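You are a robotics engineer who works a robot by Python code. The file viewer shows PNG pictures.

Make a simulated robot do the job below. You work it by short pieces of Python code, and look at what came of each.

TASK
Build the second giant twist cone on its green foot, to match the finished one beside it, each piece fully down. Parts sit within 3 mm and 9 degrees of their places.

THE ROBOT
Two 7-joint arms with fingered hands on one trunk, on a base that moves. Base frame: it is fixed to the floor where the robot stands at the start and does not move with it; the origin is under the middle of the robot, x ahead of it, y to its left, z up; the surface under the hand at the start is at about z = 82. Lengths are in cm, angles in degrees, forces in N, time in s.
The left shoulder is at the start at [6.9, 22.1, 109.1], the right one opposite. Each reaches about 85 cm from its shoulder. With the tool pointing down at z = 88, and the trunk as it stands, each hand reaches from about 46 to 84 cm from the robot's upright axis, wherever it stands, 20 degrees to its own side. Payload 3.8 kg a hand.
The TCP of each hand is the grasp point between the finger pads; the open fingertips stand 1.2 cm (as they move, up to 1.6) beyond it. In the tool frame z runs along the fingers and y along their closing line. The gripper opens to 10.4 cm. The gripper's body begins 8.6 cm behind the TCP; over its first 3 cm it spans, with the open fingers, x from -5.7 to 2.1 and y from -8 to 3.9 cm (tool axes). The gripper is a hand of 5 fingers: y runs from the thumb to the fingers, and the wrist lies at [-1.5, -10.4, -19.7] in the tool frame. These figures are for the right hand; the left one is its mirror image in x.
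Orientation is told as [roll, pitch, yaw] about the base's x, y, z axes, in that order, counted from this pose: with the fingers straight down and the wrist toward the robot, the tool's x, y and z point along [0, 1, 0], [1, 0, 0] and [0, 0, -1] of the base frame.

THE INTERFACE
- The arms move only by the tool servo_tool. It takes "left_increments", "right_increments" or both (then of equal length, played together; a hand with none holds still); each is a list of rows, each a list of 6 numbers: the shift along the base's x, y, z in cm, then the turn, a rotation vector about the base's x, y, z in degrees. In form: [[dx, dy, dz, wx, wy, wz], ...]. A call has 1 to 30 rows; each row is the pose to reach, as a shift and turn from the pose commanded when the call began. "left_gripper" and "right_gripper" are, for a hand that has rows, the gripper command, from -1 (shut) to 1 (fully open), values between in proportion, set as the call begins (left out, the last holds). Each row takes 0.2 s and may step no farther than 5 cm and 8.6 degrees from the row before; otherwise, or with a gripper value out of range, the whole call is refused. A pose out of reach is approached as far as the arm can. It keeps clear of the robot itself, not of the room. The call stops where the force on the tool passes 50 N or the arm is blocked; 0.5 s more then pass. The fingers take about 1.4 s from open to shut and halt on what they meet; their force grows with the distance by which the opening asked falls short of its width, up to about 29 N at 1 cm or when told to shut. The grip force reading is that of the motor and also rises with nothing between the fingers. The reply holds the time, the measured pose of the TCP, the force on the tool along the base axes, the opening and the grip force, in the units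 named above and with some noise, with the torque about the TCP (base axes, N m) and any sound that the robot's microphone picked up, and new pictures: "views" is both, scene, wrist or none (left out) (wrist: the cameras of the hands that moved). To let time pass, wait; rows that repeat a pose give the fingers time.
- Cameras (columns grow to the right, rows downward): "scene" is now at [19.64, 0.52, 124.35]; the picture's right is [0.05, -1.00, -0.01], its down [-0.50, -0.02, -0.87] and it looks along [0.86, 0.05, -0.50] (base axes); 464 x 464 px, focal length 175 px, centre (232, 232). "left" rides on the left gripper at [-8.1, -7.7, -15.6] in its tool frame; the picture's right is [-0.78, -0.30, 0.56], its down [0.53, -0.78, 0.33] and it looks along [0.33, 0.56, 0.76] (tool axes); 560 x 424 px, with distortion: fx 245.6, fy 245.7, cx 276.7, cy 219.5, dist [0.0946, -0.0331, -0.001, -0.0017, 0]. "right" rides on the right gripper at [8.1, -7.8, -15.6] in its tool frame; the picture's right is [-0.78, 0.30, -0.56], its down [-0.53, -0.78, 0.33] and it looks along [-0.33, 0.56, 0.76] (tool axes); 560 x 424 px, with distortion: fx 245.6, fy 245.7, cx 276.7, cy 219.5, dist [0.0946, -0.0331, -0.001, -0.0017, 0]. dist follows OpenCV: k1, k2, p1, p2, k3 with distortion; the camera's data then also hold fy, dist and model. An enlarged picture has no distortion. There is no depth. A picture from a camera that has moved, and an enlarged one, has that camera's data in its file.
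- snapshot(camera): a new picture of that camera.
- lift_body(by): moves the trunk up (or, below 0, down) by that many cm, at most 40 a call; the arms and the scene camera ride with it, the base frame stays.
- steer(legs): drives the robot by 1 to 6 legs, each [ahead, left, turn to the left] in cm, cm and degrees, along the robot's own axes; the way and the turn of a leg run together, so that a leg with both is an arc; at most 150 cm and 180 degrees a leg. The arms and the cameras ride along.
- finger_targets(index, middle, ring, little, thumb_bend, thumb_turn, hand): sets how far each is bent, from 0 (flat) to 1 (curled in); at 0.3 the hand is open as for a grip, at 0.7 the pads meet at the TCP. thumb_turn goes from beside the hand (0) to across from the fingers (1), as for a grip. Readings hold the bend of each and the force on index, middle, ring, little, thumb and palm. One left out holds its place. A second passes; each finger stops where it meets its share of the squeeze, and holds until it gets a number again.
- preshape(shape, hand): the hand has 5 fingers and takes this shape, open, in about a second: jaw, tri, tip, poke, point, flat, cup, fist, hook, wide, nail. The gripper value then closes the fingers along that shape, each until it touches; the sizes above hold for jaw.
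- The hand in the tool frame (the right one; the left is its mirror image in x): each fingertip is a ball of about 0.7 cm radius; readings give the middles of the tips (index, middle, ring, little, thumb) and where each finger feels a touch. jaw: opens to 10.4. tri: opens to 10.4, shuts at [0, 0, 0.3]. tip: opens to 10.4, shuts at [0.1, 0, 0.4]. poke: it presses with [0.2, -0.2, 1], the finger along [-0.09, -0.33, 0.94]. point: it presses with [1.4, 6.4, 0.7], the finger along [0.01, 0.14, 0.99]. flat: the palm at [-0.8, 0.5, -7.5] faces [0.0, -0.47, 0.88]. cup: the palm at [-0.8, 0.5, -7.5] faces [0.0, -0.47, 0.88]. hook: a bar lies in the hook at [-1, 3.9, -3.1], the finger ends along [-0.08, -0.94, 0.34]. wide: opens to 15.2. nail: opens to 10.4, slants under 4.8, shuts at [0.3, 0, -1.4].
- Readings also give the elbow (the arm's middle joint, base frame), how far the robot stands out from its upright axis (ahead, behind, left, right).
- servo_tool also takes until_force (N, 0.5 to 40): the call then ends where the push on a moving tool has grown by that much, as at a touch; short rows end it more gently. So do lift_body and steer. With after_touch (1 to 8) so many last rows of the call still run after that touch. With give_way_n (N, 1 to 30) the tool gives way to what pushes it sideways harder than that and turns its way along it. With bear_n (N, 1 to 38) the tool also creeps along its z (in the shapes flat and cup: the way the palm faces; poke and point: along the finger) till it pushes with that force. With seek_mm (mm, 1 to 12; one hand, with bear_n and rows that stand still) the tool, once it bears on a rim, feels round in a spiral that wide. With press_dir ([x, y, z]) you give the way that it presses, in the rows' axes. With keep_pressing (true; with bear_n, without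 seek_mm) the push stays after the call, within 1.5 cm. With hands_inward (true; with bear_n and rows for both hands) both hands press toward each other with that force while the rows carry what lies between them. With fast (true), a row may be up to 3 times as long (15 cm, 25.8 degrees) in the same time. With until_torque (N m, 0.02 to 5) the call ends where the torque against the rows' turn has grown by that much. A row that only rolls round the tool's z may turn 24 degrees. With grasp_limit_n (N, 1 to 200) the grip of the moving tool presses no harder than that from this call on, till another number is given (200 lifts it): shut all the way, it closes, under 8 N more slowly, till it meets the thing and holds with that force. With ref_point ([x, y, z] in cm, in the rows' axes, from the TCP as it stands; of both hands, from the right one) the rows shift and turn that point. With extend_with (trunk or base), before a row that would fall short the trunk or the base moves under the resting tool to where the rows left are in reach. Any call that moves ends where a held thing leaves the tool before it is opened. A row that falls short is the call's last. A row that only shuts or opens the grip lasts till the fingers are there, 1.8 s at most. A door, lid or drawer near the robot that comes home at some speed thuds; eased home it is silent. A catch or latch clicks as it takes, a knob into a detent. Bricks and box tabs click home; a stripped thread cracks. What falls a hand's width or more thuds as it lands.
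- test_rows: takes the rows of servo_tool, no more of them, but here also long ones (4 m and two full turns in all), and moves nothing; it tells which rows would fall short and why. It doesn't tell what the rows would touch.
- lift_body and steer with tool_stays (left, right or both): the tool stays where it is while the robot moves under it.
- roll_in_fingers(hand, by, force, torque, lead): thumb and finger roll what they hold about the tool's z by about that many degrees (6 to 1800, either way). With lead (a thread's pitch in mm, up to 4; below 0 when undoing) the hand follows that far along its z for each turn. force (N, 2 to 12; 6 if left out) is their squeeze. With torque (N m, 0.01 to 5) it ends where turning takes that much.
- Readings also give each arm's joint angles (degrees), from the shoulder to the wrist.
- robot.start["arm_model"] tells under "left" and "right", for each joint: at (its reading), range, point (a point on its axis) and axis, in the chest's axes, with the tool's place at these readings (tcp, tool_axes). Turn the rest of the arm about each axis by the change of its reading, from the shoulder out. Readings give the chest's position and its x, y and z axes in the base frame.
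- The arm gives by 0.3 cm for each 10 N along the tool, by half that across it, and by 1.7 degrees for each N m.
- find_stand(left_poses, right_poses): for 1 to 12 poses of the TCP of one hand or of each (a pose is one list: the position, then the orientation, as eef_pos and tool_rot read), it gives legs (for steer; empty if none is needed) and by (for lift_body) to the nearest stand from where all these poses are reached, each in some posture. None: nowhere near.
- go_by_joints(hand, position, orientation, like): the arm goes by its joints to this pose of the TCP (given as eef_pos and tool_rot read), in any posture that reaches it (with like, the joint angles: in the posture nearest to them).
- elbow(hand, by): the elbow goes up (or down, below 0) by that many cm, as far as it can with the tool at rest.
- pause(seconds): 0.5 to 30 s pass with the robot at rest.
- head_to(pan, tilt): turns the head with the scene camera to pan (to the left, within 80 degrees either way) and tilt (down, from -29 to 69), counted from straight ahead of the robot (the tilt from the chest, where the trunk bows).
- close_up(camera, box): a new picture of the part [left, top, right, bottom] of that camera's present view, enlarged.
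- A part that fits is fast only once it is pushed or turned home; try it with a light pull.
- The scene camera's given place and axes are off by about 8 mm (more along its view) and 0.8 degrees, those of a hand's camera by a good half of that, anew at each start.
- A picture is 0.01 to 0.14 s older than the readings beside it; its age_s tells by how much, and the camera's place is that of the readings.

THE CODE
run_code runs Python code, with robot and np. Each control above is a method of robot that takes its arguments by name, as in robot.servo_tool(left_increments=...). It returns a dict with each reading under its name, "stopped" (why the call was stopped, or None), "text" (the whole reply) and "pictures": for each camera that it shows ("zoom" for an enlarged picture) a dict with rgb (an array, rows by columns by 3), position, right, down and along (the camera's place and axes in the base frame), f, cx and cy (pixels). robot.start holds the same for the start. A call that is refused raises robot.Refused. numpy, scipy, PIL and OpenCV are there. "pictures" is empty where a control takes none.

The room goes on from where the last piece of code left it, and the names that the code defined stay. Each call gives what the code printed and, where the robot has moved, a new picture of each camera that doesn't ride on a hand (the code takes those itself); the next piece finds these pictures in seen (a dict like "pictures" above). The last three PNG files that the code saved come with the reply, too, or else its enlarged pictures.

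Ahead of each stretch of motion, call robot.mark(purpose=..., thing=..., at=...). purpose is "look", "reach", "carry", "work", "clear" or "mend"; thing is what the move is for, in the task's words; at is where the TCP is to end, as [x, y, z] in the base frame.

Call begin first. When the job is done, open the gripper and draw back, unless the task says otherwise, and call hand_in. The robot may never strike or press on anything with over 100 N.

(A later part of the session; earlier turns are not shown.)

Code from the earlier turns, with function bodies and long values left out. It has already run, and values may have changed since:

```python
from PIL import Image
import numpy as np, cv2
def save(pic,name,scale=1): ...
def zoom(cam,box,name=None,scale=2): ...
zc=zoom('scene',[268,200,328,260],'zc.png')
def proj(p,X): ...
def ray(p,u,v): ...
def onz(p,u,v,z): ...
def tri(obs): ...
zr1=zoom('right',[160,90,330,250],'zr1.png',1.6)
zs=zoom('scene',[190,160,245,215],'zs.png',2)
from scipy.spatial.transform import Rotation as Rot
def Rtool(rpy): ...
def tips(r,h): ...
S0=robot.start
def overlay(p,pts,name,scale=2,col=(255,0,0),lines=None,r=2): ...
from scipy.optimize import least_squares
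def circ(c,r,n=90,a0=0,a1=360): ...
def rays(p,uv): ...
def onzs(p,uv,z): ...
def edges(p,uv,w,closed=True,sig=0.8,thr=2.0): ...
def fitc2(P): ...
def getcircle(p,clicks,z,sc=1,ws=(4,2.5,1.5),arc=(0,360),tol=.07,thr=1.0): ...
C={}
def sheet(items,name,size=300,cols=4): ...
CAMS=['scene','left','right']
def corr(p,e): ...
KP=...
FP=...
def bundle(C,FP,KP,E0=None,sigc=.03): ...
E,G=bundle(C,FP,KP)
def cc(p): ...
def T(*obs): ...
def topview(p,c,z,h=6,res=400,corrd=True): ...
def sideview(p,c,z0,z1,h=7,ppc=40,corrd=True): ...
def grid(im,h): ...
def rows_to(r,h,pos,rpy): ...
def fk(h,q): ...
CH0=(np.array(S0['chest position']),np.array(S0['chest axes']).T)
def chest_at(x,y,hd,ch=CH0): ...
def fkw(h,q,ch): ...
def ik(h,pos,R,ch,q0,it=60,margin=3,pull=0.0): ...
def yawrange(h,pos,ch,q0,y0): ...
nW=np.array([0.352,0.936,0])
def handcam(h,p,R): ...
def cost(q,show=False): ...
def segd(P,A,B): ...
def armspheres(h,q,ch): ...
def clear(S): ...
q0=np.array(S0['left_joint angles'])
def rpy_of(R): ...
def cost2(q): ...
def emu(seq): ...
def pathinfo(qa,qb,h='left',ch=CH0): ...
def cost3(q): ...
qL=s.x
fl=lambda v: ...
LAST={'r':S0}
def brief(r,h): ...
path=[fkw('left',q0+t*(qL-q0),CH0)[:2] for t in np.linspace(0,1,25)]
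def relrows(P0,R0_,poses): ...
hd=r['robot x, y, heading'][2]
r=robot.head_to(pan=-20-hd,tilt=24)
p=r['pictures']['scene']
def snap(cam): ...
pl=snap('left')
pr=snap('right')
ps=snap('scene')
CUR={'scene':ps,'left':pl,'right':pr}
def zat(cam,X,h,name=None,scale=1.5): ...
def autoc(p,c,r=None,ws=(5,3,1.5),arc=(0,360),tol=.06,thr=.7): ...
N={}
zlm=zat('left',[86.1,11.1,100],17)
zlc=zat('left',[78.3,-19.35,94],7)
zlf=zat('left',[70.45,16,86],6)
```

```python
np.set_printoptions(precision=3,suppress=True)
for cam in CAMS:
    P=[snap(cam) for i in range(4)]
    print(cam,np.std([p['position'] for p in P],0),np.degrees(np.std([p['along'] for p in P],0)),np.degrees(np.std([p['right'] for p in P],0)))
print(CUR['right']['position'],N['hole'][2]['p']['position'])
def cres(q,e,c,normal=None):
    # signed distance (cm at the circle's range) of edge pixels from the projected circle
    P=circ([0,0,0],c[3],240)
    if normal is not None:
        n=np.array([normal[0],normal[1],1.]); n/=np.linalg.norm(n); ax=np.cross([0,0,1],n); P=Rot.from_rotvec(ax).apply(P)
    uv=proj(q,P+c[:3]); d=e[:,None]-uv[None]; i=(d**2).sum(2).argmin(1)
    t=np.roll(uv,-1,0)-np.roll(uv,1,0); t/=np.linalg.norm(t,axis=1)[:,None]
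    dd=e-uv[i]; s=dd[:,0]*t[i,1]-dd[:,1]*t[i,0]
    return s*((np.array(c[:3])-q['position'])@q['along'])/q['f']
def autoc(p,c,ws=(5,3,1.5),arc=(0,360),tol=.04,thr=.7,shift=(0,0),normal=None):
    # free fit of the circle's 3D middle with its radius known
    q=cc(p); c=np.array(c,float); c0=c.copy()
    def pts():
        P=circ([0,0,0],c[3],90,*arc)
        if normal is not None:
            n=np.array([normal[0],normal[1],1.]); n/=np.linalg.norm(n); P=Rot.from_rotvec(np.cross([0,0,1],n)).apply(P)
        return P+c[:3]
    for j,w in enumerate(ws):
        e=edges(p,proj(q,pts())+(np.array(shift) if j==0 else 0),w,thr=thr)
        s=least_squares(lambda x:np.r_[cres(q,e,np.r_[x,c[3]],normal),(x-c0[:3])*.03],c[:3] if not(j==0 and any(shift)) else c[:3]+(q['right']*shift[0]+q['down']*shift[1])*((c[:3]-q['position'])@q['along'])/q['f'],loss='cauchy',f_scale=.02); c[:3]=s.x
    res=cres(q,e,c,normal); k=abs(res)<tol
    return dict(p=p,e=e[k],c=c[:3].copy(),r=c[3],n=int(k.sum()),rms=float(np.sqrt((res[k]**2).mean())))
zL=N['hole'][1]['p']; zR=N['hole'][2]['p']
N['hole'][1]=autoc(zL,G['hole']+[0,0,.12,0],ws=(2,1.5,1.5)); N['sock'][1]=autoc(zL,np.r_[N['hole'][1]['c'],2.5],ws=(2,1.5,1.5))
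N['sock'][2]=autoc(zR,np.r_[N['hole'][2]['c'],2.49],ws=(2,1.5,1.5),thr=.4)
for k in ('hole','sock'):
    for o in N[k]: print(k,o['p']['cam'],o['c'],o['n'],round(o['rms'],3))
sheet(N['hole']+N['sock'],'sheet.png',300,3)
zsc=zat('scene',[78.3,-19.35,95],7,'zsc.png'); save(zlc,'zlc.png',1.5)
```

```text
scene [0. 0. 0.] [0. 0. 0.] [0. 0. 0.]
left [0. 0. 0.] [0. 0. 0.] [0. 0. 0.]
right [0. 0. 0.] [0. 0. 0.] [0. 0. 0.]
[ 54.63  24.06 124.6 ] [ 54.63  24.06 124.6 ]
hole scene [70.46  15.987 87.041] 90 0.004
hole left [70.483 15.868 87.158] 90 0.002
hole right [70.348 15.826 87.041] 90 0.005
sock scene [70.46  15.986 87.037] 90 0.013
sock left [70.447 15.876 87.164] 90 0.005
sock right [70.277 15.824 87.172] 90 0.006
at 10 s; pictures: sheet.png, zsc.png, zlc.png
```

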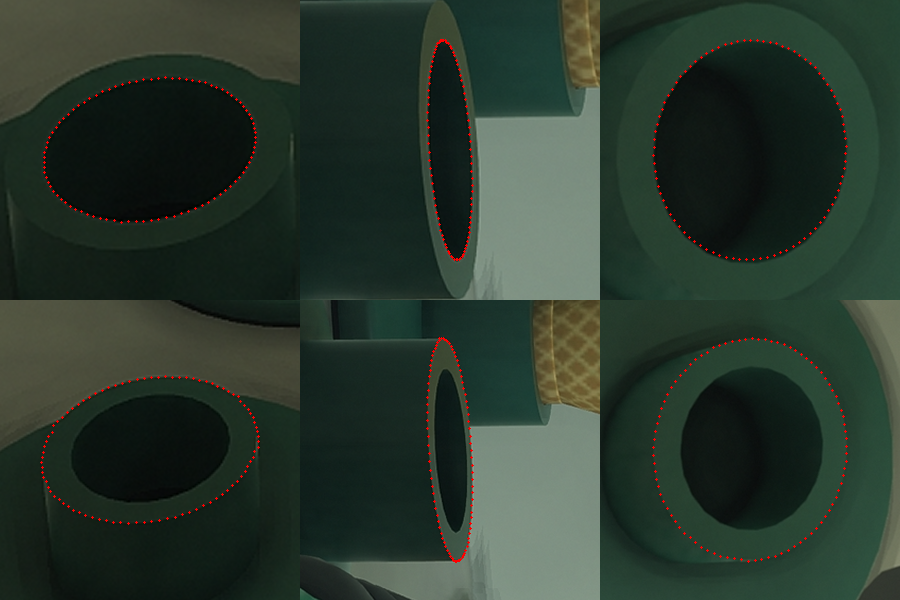

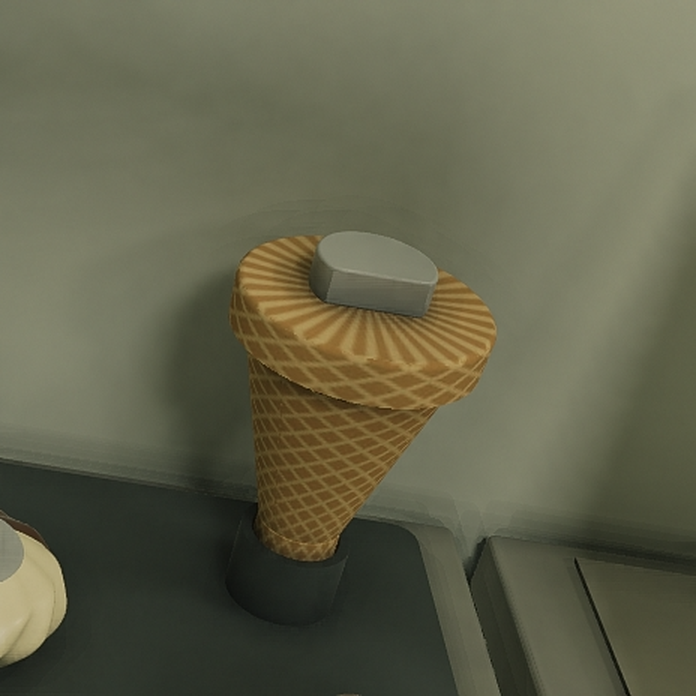

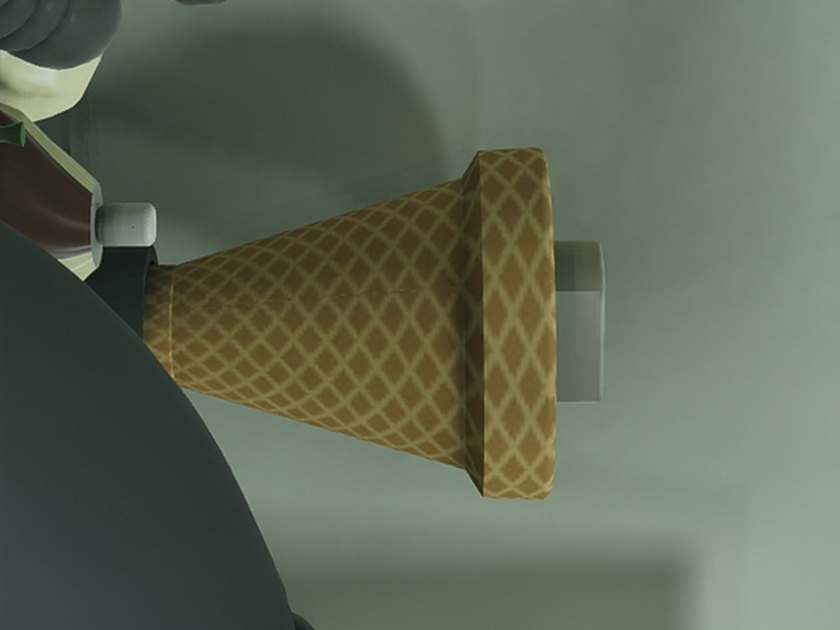

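```python
def bundle2(C,FP,KP,E0,G0,sigc=.04):
    ck=list(C); fk_=list(FP)
    x0=np.r_[np.concatenate([E0[c] for c in CAMS]),np.concatenate([G0[k] for k in ck]),np.concatenate([T(*FP[k])[0] for k in fk_])]
    def f(x,split=False):
        E_={c:x[6*i:6*i+6] for i,c in enumerate(CAMS)}; out={}
        out['prior']=np.r_[E_['scene']/[.5,.5,.8,.6,.6,.6],E_['left']/[.3,.3,.45,.35,.35,.35],E_['right']/[.3,.3,.45,.35,.35,.35]]
        o=18
        for k in ck:
            c=x[o:o+4]; o+=4
            for j,ob in enumerate(C[k]):
                e=ob['e'][::3]; out[k,j]=cres(corr(ob['p'],E_[ob['p']['cam']]),e,c)/sigc*np.sqrt(5/len(e))
        for k in fk_:
            X=x[o:o+3]; o+=3
            for j,(p,u,s) in enumerate(FP[k]):
                q=corr(p,E_[p['cam']]); out[k,j]=np.cross(X-q['position'],ray(q,u[0]/s,u[1]/s))/.06
        for j,(p,X,u,s) in enumerate(KP):
            q=corr(p,E_[p['cam']]); out['kp',j]=np.cross(X-q['position'],ray(q,u[0]/s,u[1]/s))/.12
        return out if split else np.concatenate(list(out.values()))
    r=least_squares(f,x0,diff_step=None,max_nfev=15); x=r.x; sd=np.sqrt(np.diag(np.linalg.inv(r.jac.T@r.jac)))
    E_={c:x[6*i:6*i+6] for i,c in enumerate(CAMS)}; o=18; G_=dict(G0)
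    for i,c in enumerate(CAMS): print(c,E_[c],sd[6*i:6*i+6])
    for k in ck: G_[k]=x[o:o+4]; print(k,x[o:o+4],sd[o:o+4]); o+=4
    for k in fk_: G_[k]=x[o:o+3]; print(k,x[o:o+3],sd[o:o+3]); o+=3
    print({k:round(float(np.linalg.norm(v)),1) for k,v in f(x,True).items() if np.linalg.norm(v)>1.3})
    return E_,G_
for k in N: C[k]+=N[k]
FP['tpeg'].append((zlc,(156,224),1.5))
FP['cpc1']=[(zc,(369,244),2),(zsc,(334,271),1.5),(zlc,(604,291),1.5)]
FP['mstem']=[(zs,(405,70),2),(zlm,tuple(proj(cc(zlm),[86.1,11.08,115.42])[0]),1)]
E,G=bundle2(C,FP,KP,E,G)
rows=[np.hstack([grid(topview(p,[78.3,-19.35],z,6),6) for p,z in ((zc,97.65),(zr1,97.65),(zsc,97.65))]),
      np.hstack([grid(topview(p,[78.3,-19.35],z,3),3) for p,z in ((zc,99.25),(zr1,99.25),(zsc,99.25))])]
Image.fromarray(np.vstack(rows)).save('top.png')
```

```text
scene [-0.159 -0.428 -0.639  0.549 -0.509 -0.314] [0.113 0.071 0.041 0.068 0.108 0.055]
left [-0.09   0.263 -0.138  0.214 -0.026 -0.127] [0.082 0.072 0.071 0.105 0.113 0.063]
right [-0.042  0.006  0.364  0.266 -0.229 -0.218] [0.066 0.064 0.044 0.079 0.1   0.026]
hole [70.264 15.949 87.259  1.824] [0.051 0.023 0.035 0.009]
sock [70.254 15.939 87.262  2.485] [0.051 0.024 0.035 0.009]
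mdisc [78.817 -4.168 86.289  2.689] [0.064 0.035 0.05  0.01 ]
bdisc [ 63.528 -15.266  86.651   3.994] [0.066 0.039 0.077 0.014]
tdisc [67.591 -2.055 87.49   0.906] [0.058 0.029 0.051 0.01 ]
stem [63.051  5.807 87.53 ] [0.089 0.044 0.107]
tpeg [67.537 -2.045 88.677] [0.069 0.043 0.06 ]
cpc1 [ 77.22  -16.85   99.401] [0.126 0.082 0.062]
mstem [ 85.87   11.192 115.395] [0.138 0.051 0.052]
{'prior': 2.6, ('tdisc', 2): 1.8, ('tpeg', 2): 1.4}
at 10 s; pictures: top.png
```

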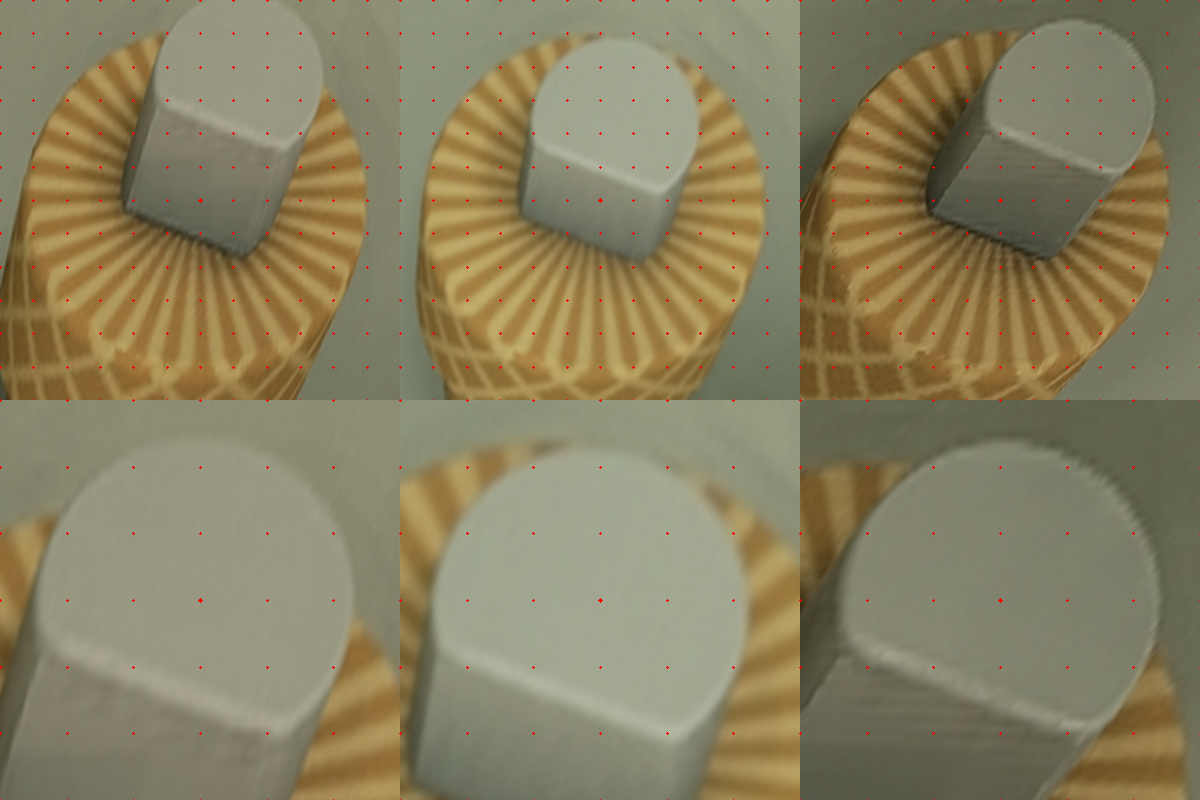

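```python
np.set_printoptions(precision=2,suppress=True)
robot.mark(purpose='reach',thing='waffle cone',at=[78.1,-19.2,99.0])
r=robot.preshape(shape='tri',hand='right'); LAST['r']=r; brief(r,'right'); print(r['right_fingertips'],r['right_bend'])
def refresh(cams=CAMS):
    for c in cams: CUR[c]=snap(c)
refresh()
def upright(p,name,scale=1.5):
    im=Image.fromarray(p['rgb'].astype('uint8')).rotate(90,expand=True); im.resize((int(im.width*scale),int(im.height*scale)),Image.LANCZOS).save(name)
z=zat('left',np.array(r['right_eef_pos'])+[0,0,3],10); upright(z,'h.png')
print('wall base',[onz(cc(CUR['scene']),u/2,v/2,82.2) for u,v in [(400,476),(560,502),(600,506)]])
zw=zat('scene',[83,-22,83],8,'w.png')
```

```text
t 10.7 stopped: None | pos [65.21, 20.93, 109.16] rot [0.0, 0.2, 29.9] F [0.8, 0.2, 0.0] T [0.0, -0.01, 0.0] open 10.2 grip 0.0 
   ff [0.1, 0.0, 0.0, 0.1, 0.0, 0.1] q [-1.8, 131.4, 41.2, 119.9, 104.9, -63.8, 56.9] elbow [48.46, -17.51, 128.67] chest [17.77, 14.19, 109.95]
[[0.84, 5.74, 0.36], [-0.89, 5.91, 0.39], [-2.5, -0.68, -5.06], [-3.71, -0.92, -5.54], [-0.07, -5.91, 0.19]] [0.31, 0.3, 0.92, 0.92, 0.3, 0.97]
wall base [array([93.91,  0.44, 82.2 ]), array([ 80.84, -31.93,  82.2 ]), array([ 78.29, -40.81,  82.2 ])]
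at 11 s; pictures: scene, h.png, w.png
```

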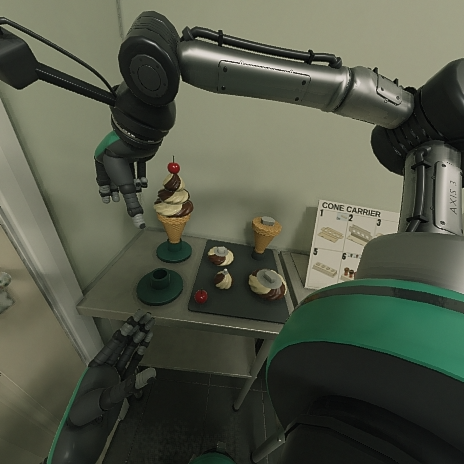

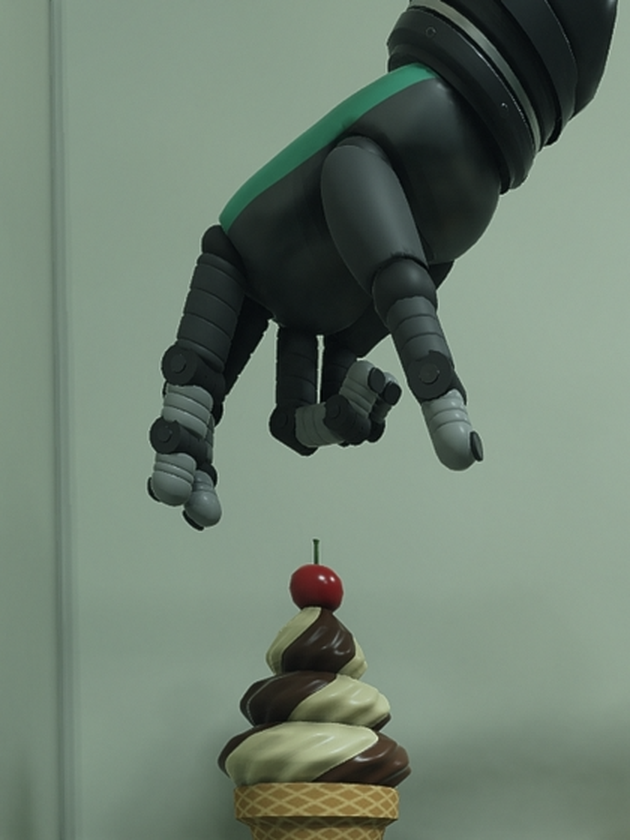

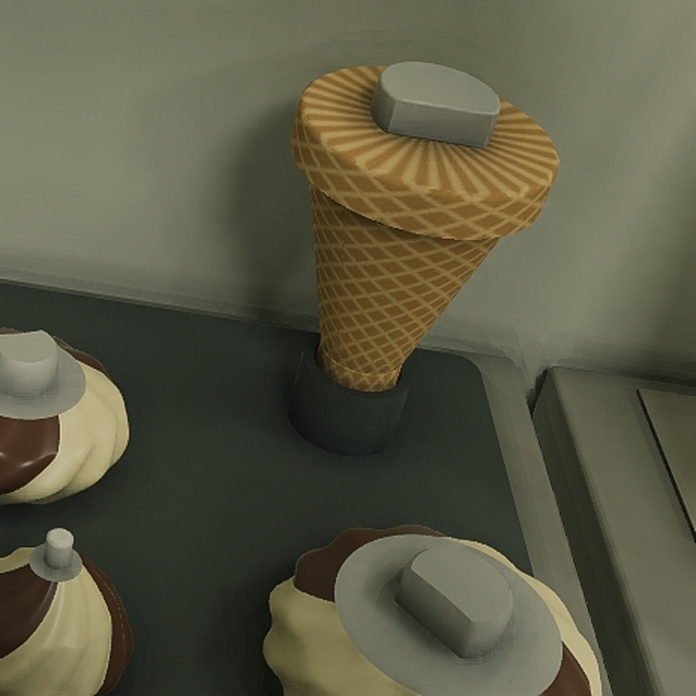

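```python
from scipy.interpolate import PchipInterpolator
def pose(h='right'):
    r=LAST['r']; return np.array(r[h+'_eef_pos']),np.array(r[h+'_tool_rot'])
def plan(wps,h='right',vl=3.6,va=7.0,start=None):
    """wps: list of [x,y,z,yaw] or [x,y,z,roll,pitch,yaw]; smooth eased path -> list of 6-vectors"""
    p,e=pose(h) if start is None else (np.array(start[:3]),np.array(start[3:]))
    K=[np.r_[p,e]]+[np.array(w if len(w)==6 else [w[0],w[1],w[2],0,0,w[3]],float) for w in wps]; K=np.array(K)
    K[0,5]+=360*round((K[1,5]-K[0,5])/360) if abs(K[1,5]-K[0,5])>200 else 0
    d=np.maximum(np.linalg.norm(np.diff(K[:,:3],axis=0),axis=1)/vl,np.linalg.norm(np.diff(K[:,3:],axis=0),axis=1)/va)+1e-3
    s=np.r_[0,np.cumsum(d)]; f=PchipInterpolator(s,K) if len(K)>2 else (lambda t:K[0]+np.outer(t/s[-1],K[1]-K[0]))
    ss=np.linspace(0,s[-1],400); Q=f(ss)
    L=np.r_[0,np.cumsum(np.maximum(np.linalg.norm(np.diff(Q[:,:3],axis=0),axis=1)/vl,np.linalg.norm(np.diff(Q[:,3:],axis=0),axis=1)/va)+1e-9)]
    n=max(2,int(np.ceil(L[-1]))+2); w=np.ones(n); w[0]=w[-1]=.35
    if n>4: w[1]=w[-2]=.75
    u=np.cumsum(w)/w.sum()*L[-1]
    return f(np.interp(u,L,ss))
def torows(Q,h='right'):
    p,e=pose(h); return relrows(p,Rtool(e),[(q[:3],Rtool(q[3:])) for q in Q])
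def test(Q,h='right'):
    rows=torows(Q,h); rows=rows if len(rows)<=30 else [rows[int(i)] for i in np.linspace(0,len(rows)-1,30)]
    t=robot.test_rows(**{h+'_increments':rows})['text']; print('test:',t.split(h+' fingertips')[0].strip()); return t.startswith('every row')
def run(Q,h='right',grip=None,quiet=False,**kw):
    for i in range(0,len(Q),30):
        a={h+'_increments':torows(Q[i:i+30],h)}
        if grip is not None: a[h+'_gripper']=grip
        r=robot.servo_tool(**a,**kw); LAST['r']=r
        if r['stopped']: break
    if not quiet: brief(r,h)
    return r
def move(wps,grip=None,h='right',vl=3.6,va=7.0,**kw):
    Q=plan(wps,h,vl,va)
    if not test(Q,h): raise Exception('not in reach')
    return run(Q,h,grip,**kw)
CONE=np.array([78.1,-19.2]); 
Q=plan([[69,3,107.5,46],[76.5,-17,104.5,61],[*CONE,102,63]]); print(len(Q))
test(np.vstack([Q,[[*CONE,99.5,0,0,63],[*CONE,105,0,0,63],[70.26,15.95,106,0,0,63],[70.26,15.95,100.5,0,0,63]]]))
r=move([[69,3,107.5,46],[76.5,-17,104.5,61],[*CONE,102,63]],grip=0.3)
print(r['right_fingertips']); refresh()
z1=zat('left',[*CONE,101],8); upright(z1,'h.png'); z2=zat('scene',[*CONE,101],9,'w.png'); z3=zat('right',[*CONE,99],7,'r.png')
```

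```text
15
test: every row is in reach
test: every row is in reach
t 14.7 stopped: None | pos [78.27, -19.17, 101.91] rot [0.2, -0.3, 63.0] F [0.2, 0.4, 1.1] T [0.03, 0.04, -0.04] open 6.71 grip 0.1 
   ff [0.0, 0.0, 0.0, 0.1, 0.1, 0.1] q [13.2, 72.7, 45.3, 79.0, 91.5, -106.7, -46.5] elbow [48.36, -26.61, 102.55] chest [17.77, 14.17, 109.97]
[[0.95, 4.12, 0.41], [-0.9, 3.9, 0.42], [-2.48, -0.65, -5.51], [-3.63, -0.84, -6.34], [-0.02, -4.14, 0.32]]
at 15 s; pictures: scene, h.png, w.png, r.png
```

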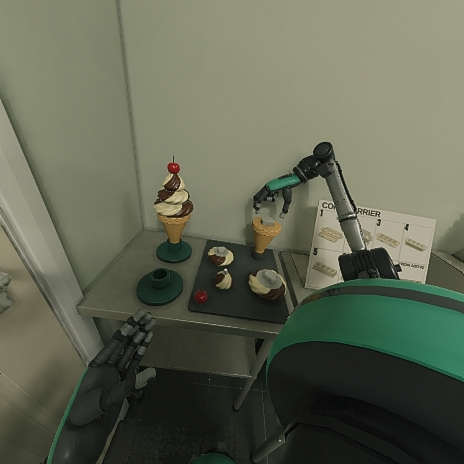

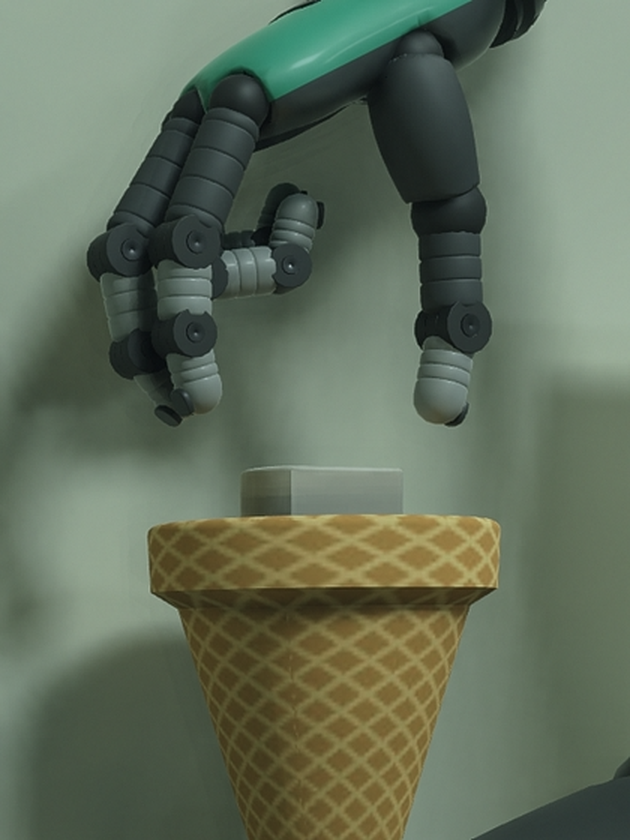

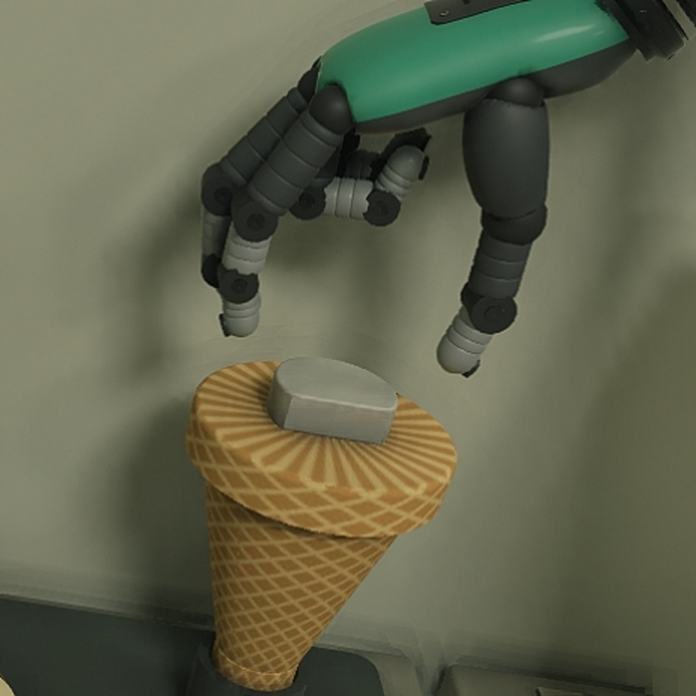

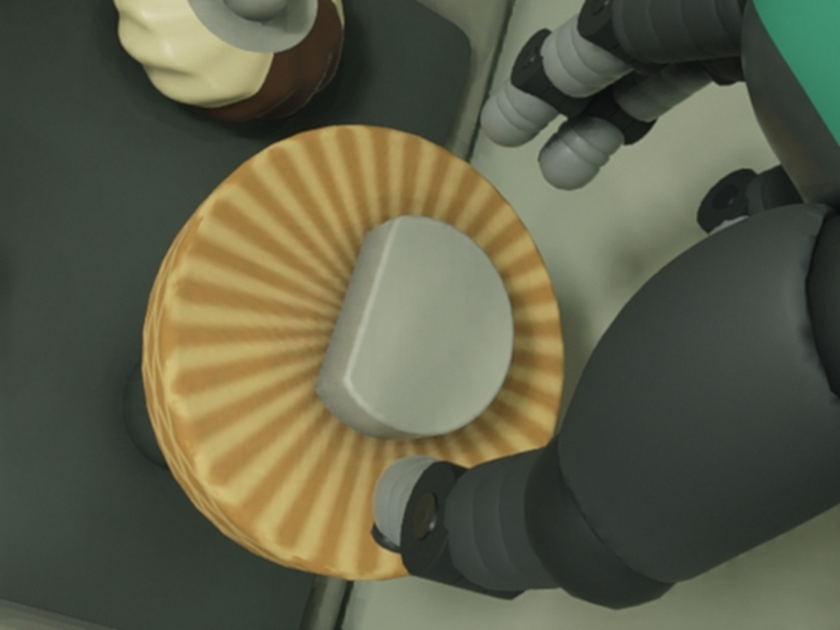

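```python
rows=[np.hstack([grid(topview(p,CONE,99.35,3),3) for p in (z3,z2)]+[grid(topview(z3,CONE,97.8,6),6)])]
Image.fromarray(np.vstack(rows)).save('top.png')
Image.fromarray(sideview(z1,CONE,94,106,7,60)).save('side.png')
print(tips(LAST['r'],'right'))
o=autoc(z3,[*CONE,99.3,2.35],ws=(8,4,2),arc=(-100,75)); print(o['c'],o['n'],o['rms'])
```

```text
[[ 79.29 -15.07 101.52]
 [ 80.84 -16.1  101.51]
 [ 80.19 -20.91 107.41]
 [ 81.13 -21.61 108.23]
 [ 76.41 -22.87 101.57]]
[ 78.   -19.31  99.5 ] 90 0.007475185375122931
at 15 s; pictures: top.png, side.png
```

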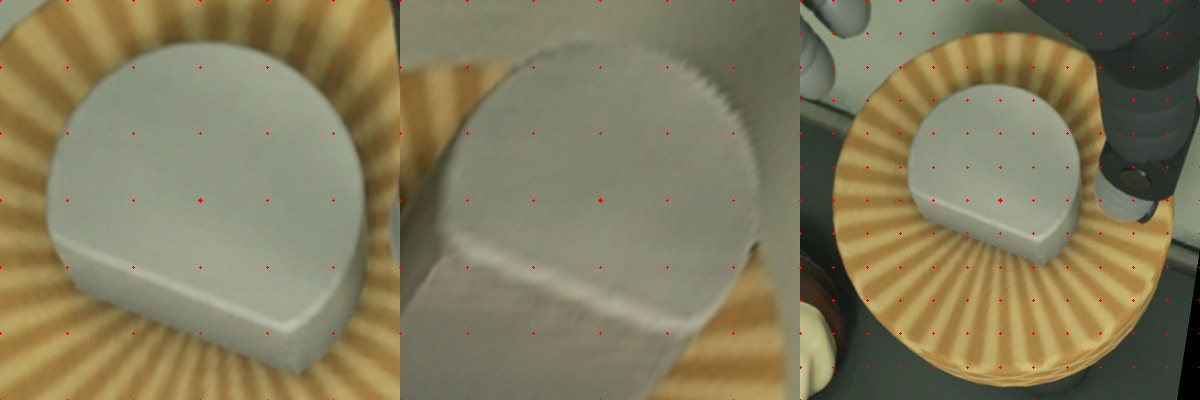

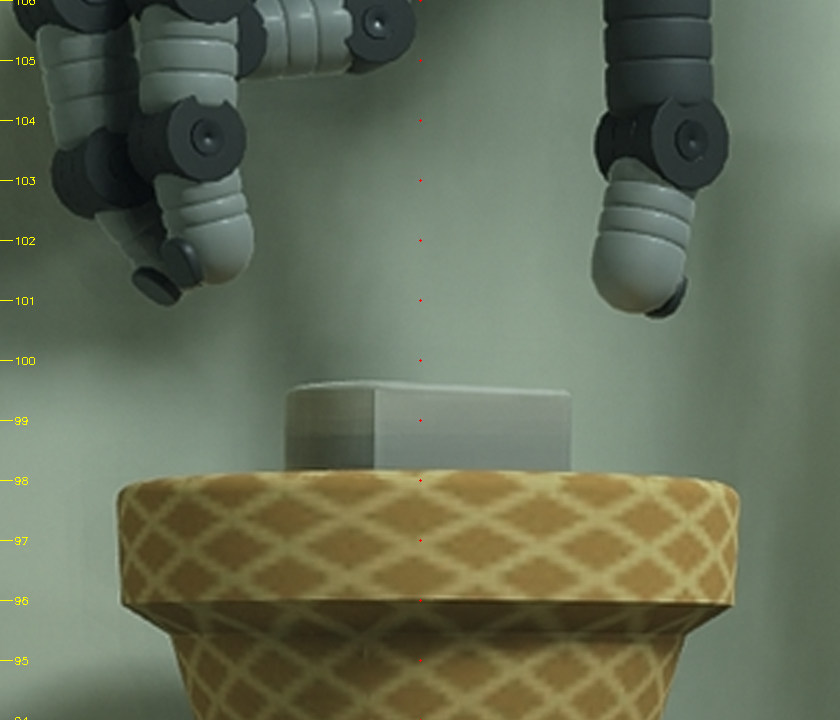

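```python
CONE=np.array([78.08,-19.3])
r=move([[*CONE,99.22,63]],vl=1.5)
p,e=pose()
r=robot.servo_tool(right_increments=[[0]*6],right_gripper=-1,grasp_limit_n=20); LAST['r']=r; brief(r,'right'); print(r['right_fingertips']); print([l for l in r['text'].split('\n') if 'touch' in l or 'sound' in l])
refresh(); z1=zat('left',[*CONE,99],8); z3=zat('right',[*CONE,99],7,'r.png')
Image.fromarray(sideview(z1,CONE,92,104,7,60)).save('side.png')
```

```text
test: every row is in reach
t 15.8 stopped: None | pos [78.22, -19.24, 99.29] rot [-0.3, 0.1, 63.1] F [-0.3, 0.2, -0.4] T [-0.01, -0.01, 0.01] open 6.71 grip 0.1 
   ff [0.0, 0.0, 0.0, 0.0, 0.0, 0.0] q [9.7, 68.7, 47.9, 81.7, 88.8, -105.6, -48.0] elbow [47.4, -26.45, 100.65] chest [17.84, 14.1, 109.98]
t 17.3 stopped: None | pos [78.22, -19.24, 99.29] rot [-0.3, 0.1, 63.1] F [0.9, -0.3, 0.5] T [0.02, 0.0, 0.0] open 4.12 grip 20.2 
   ff [5.7, 6.2, 0.1, 0.0, 11.3, 0.0] q [9.7, 68.7, 47.9, 81.7, 88.8, -105.7, -48.0] elbow [47.4, -26.45, 100.65] chest [17.84, 14.1, 109.98]
[[0.9, 2.67, 0.37], [-0.87, 2.72, 0.4], [-2.51, -0.64, -5.68], [-3.46, -0.8, -6.31], [0.1, -2.95, 0.24]]
['right_touch: [[0.72, 2.31, 0.34], [-0.64, 2.21, 0.43], -, -, [0.11, -2.4, 0.32]]']
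at 17 s; pictures: scene, r.png, side.png
```

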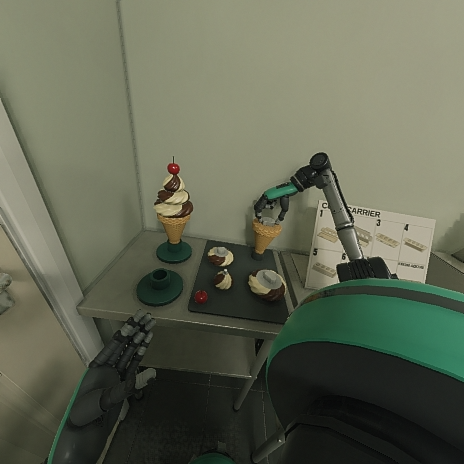

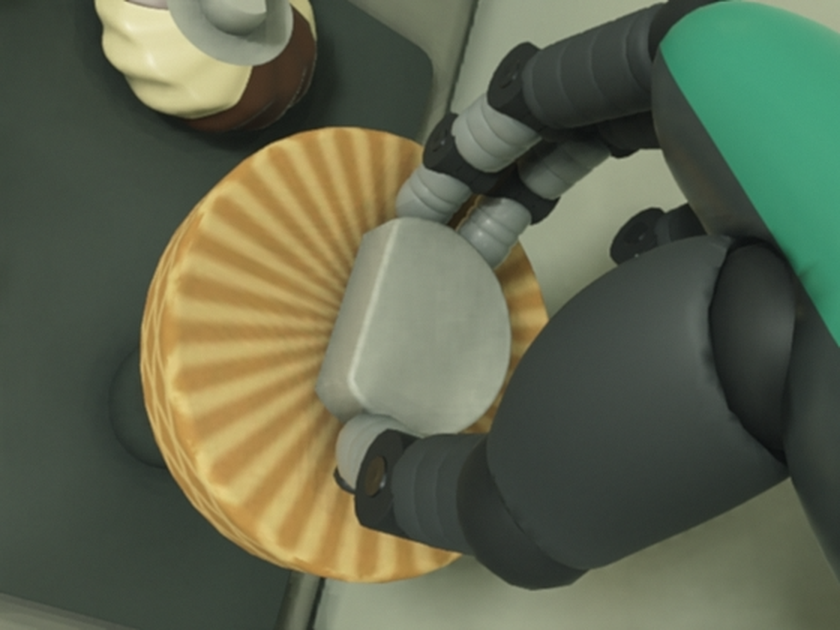

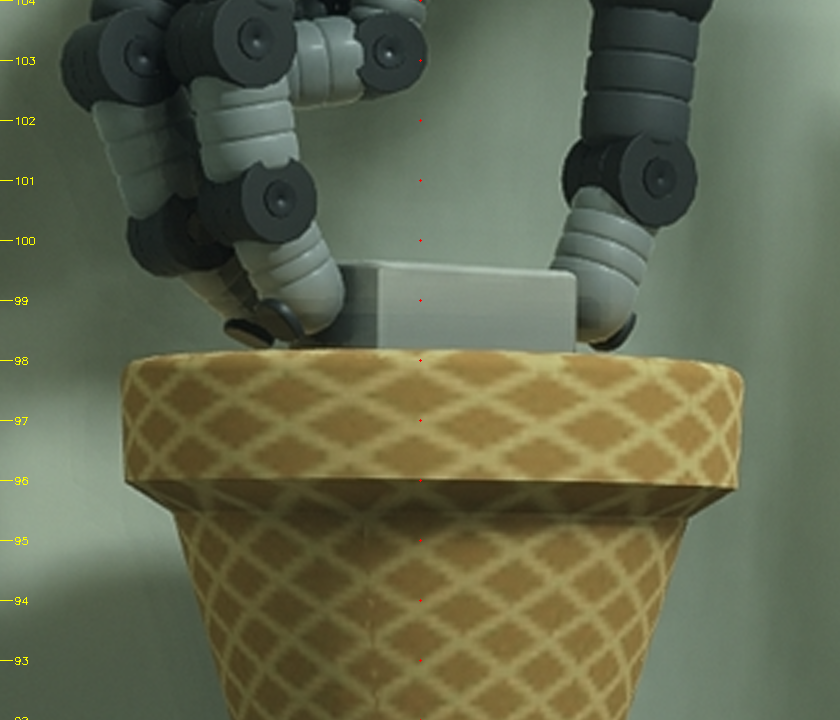

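```python
HOLE=G['hole'][:2].copy()
robot.mark(purpose='carry',thing='waffle cone',at=[*fl(HOLE),100.4])
p,e=pose()
r=move([[p[0],p[1],105.5,63]],vl=1.6); print(r['right_fingertips'])
refresh(); z1=zat('left',[*CONE,96],12); z2=zat('scene',[*CONE,94],12,'w.png')
Image.fromarray(sideview(z1,CONE,84,108,7,36)).save('side.png')
```

```text
test: every row is in reach
t 18.9 stopped: None | pos [78.28, -19.37, 105.5] rot [0.4, 0.2, 63.2] F [-0.2, -0.4, -0.8] T [0.03, -0.03, -0.01] open 3.78 grip 20.3 
   ff [9.8, 10.5, 0.0, 0.0, 18.9, 0.0] q [13.9, 78.6, 43.8, 75.8, 95.6, -107.1, -45.4] elbow [48.55, -27.0, 105.69] chest [17.84, 14.1, 109.98]
[[0.89, 2.61, 0.44], [-0.93, 2.61, 0.43], [-2.49, -0.55, -6.59], [-3.67, -0.65, -7.04], [0.1, -2.95, 0.24]]
at 19 s; pictures: scene, w.png, side.png
```

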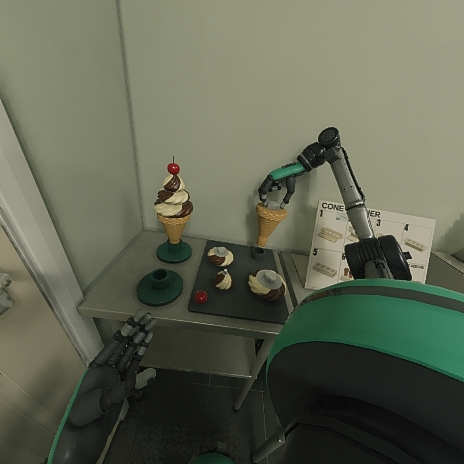

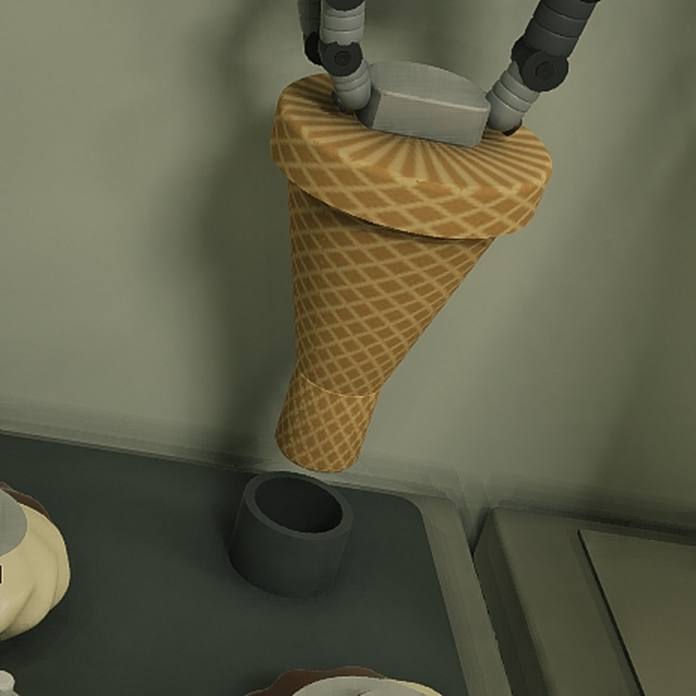

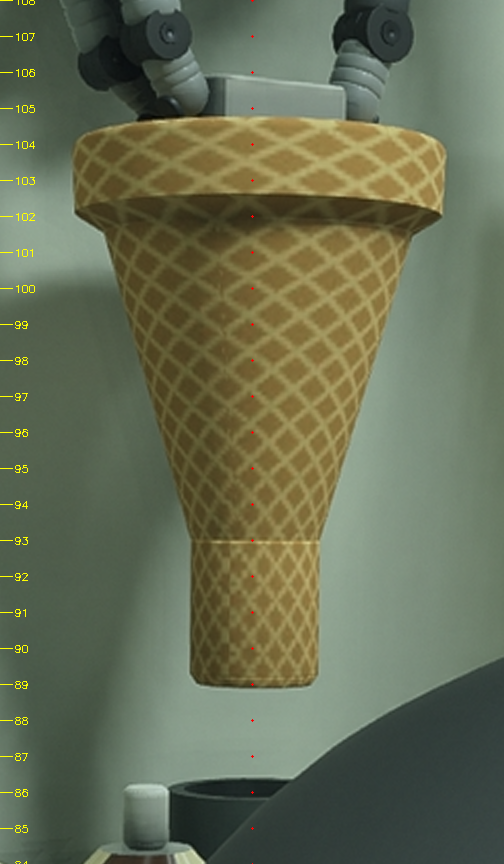

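```python
r=move([[75,-6,107.5,63],[71,12,107,63],[*HOLE,104.7,63]])
refresh(); z1=zat('left',[*HOLE,95],12); z2=zat('scene',[*HOLE,94],12); z1b=zat('left',[*HOLE,89],4.5); z2b=zat('scene',[*HOLE,89],4.5); z3=zat('right',[*HOLE,104],7,'r.png')
Image.fromarray(np.hstack([sideview(z1,HOLE,84,108,7,36),sideview(z2,HOLE,84,108,7,36)])).save('side.png')
Image.fromarray(np.hstack([sideview(z1b,HOLE,84,94,3.5,80),sideview(z2b,HOLE,84,94,3.5,80)])).save('side2.png')
```

```text
test: every row is in reach
t 22.0 stopped: None | pos [70.12, 16.04, 104.73] rot [-0.3, -0.1, 62.5] F [0.8, -0.8, -1.8] T [0.03, 0.02, -0.02] open 3.78 grip 19.6 
   ff [9.9, 10.5, 0.1, 0.0, 18.8, 0.1] q [-3.5, 114.6, 31.8, 114.4, 115.6, -55.7, 2.9] elbow [50.21, -22.68, 121.51] chest [17.86, 14.19, 109.84]
at 22 s; pictures: scene, r.png, side.png, side2.png
```

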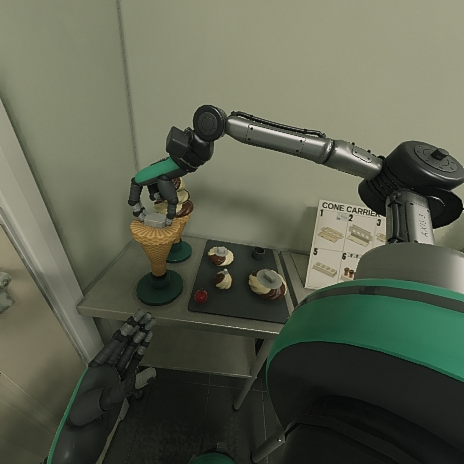

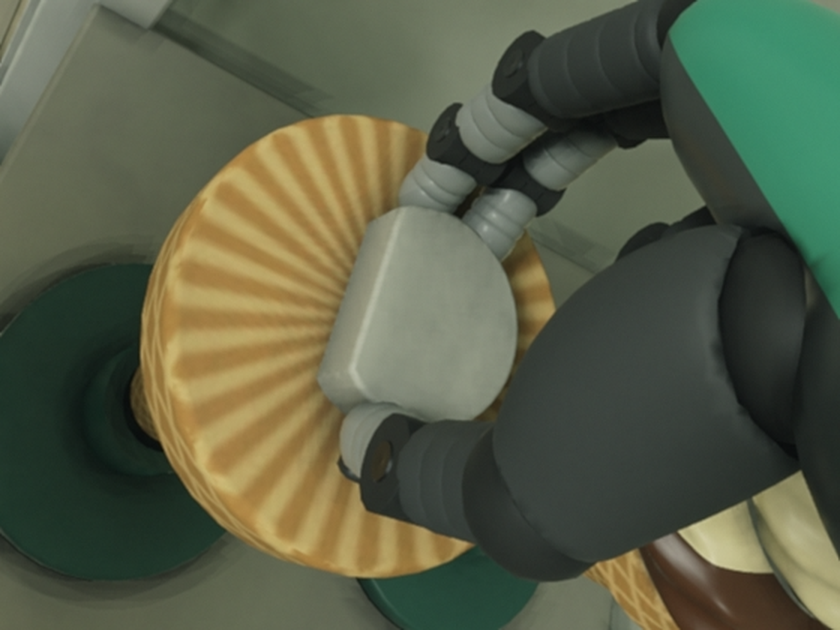

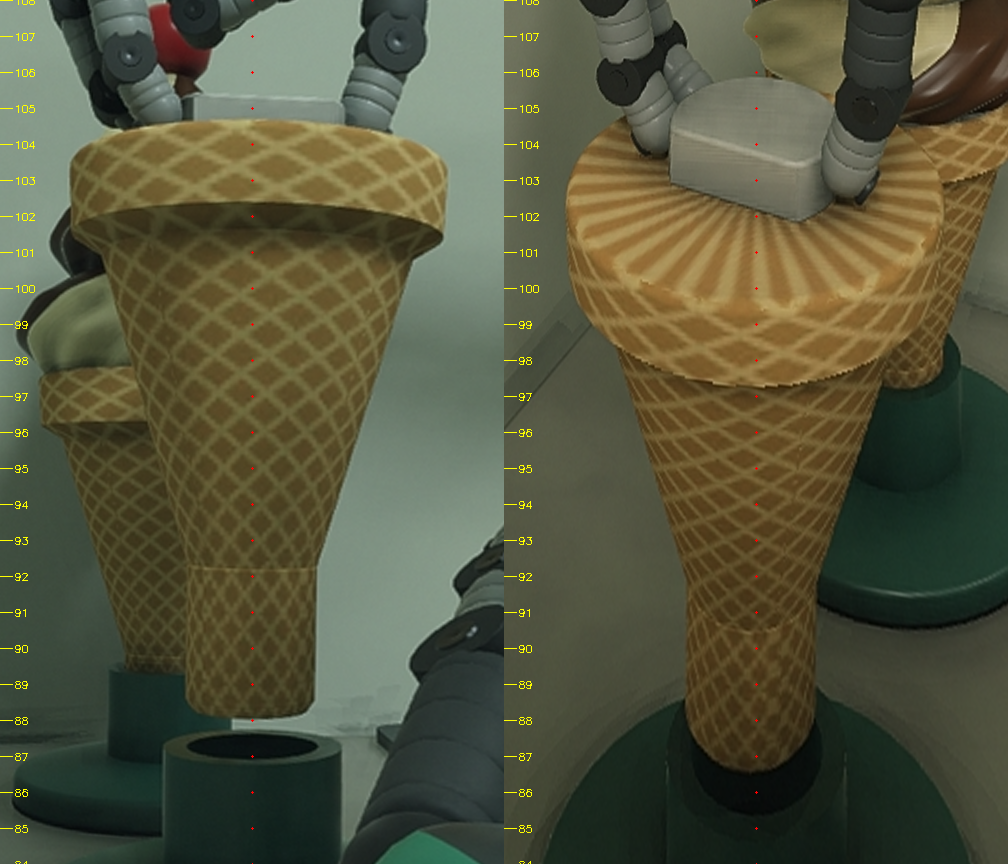

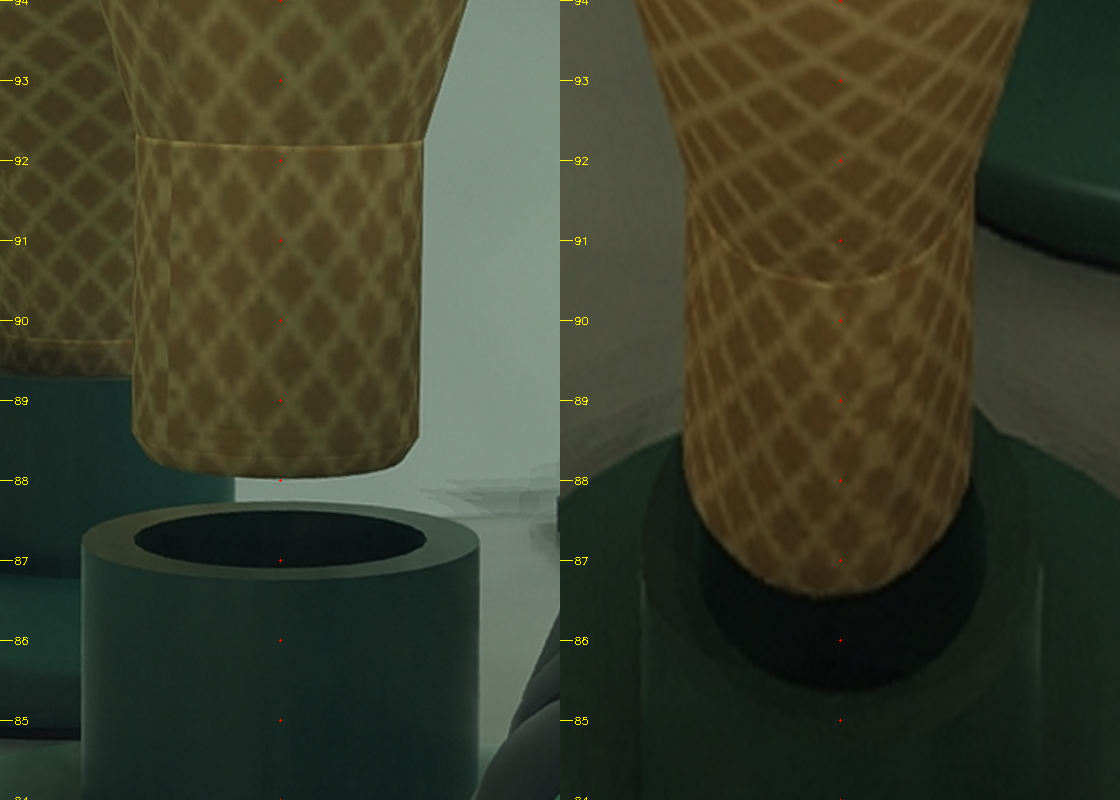

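```python
def rel(rows,h='right',grip=None,**kw):
    a={h+'_increments':[fl(x) for x in rows]}
    if grip is not None: a[h+'_gripper']=grip
    r=robot.servo_tool(**a,**kw); LAST['r']=r; brief(r,h)
    ex=[l for l in r['text'].split('\n') if ':' not in l or 'sound' in l.lower() or 'heard' in l.lower() or 'seek' in l.lower()]
    if ex: print(ex)
    return r
c_=[0.25,-0.19]; w_=[-0.8,0.5,0]
rows=[[*c_,-0.2,*w_],[*c_,-0.4,*w_]]+[[*c_,-z,*w_] for z in np.arange(0.7,5.3,0.4)]
r=rel(rows,ref_point=[0,0,-16.4],until_force=5)
refresh(); z1=zat('left',[*HOLE,93],12); z2=zat('scene',[*HOLE,93],12)
Image.fromarray(np.hstack([sideview(z1,HOLE,81,105,7,36),sideview(z2,HOLE,81,105,7,36)])).save('side.png')
```

```text
t 25.4 stopped: stopped in row 14 (right hand): the force on the tool changed by as much as was asked; the commanded pose now lies on the row's line, as far along as the tool got | pos [70.61, 16.04, 100.33] rot [-0.4, 0.8, 62.7] F [-0.8, 0.1, -1.0] T [-0.02, 0.01, -0.02] open 3.72 grip 20.1 
   ff [10.2, 10.4, 0.0, 0.0, 18.9, 0.0] q [-6.9, 114.0, 28.8, 116.5, 111.3, -50.9, 3.8] elbow [51.1, -22.19, 120.55] chest [17.86, 14.19, 109.84]
at 25 s; pictures: scene, side.png
```

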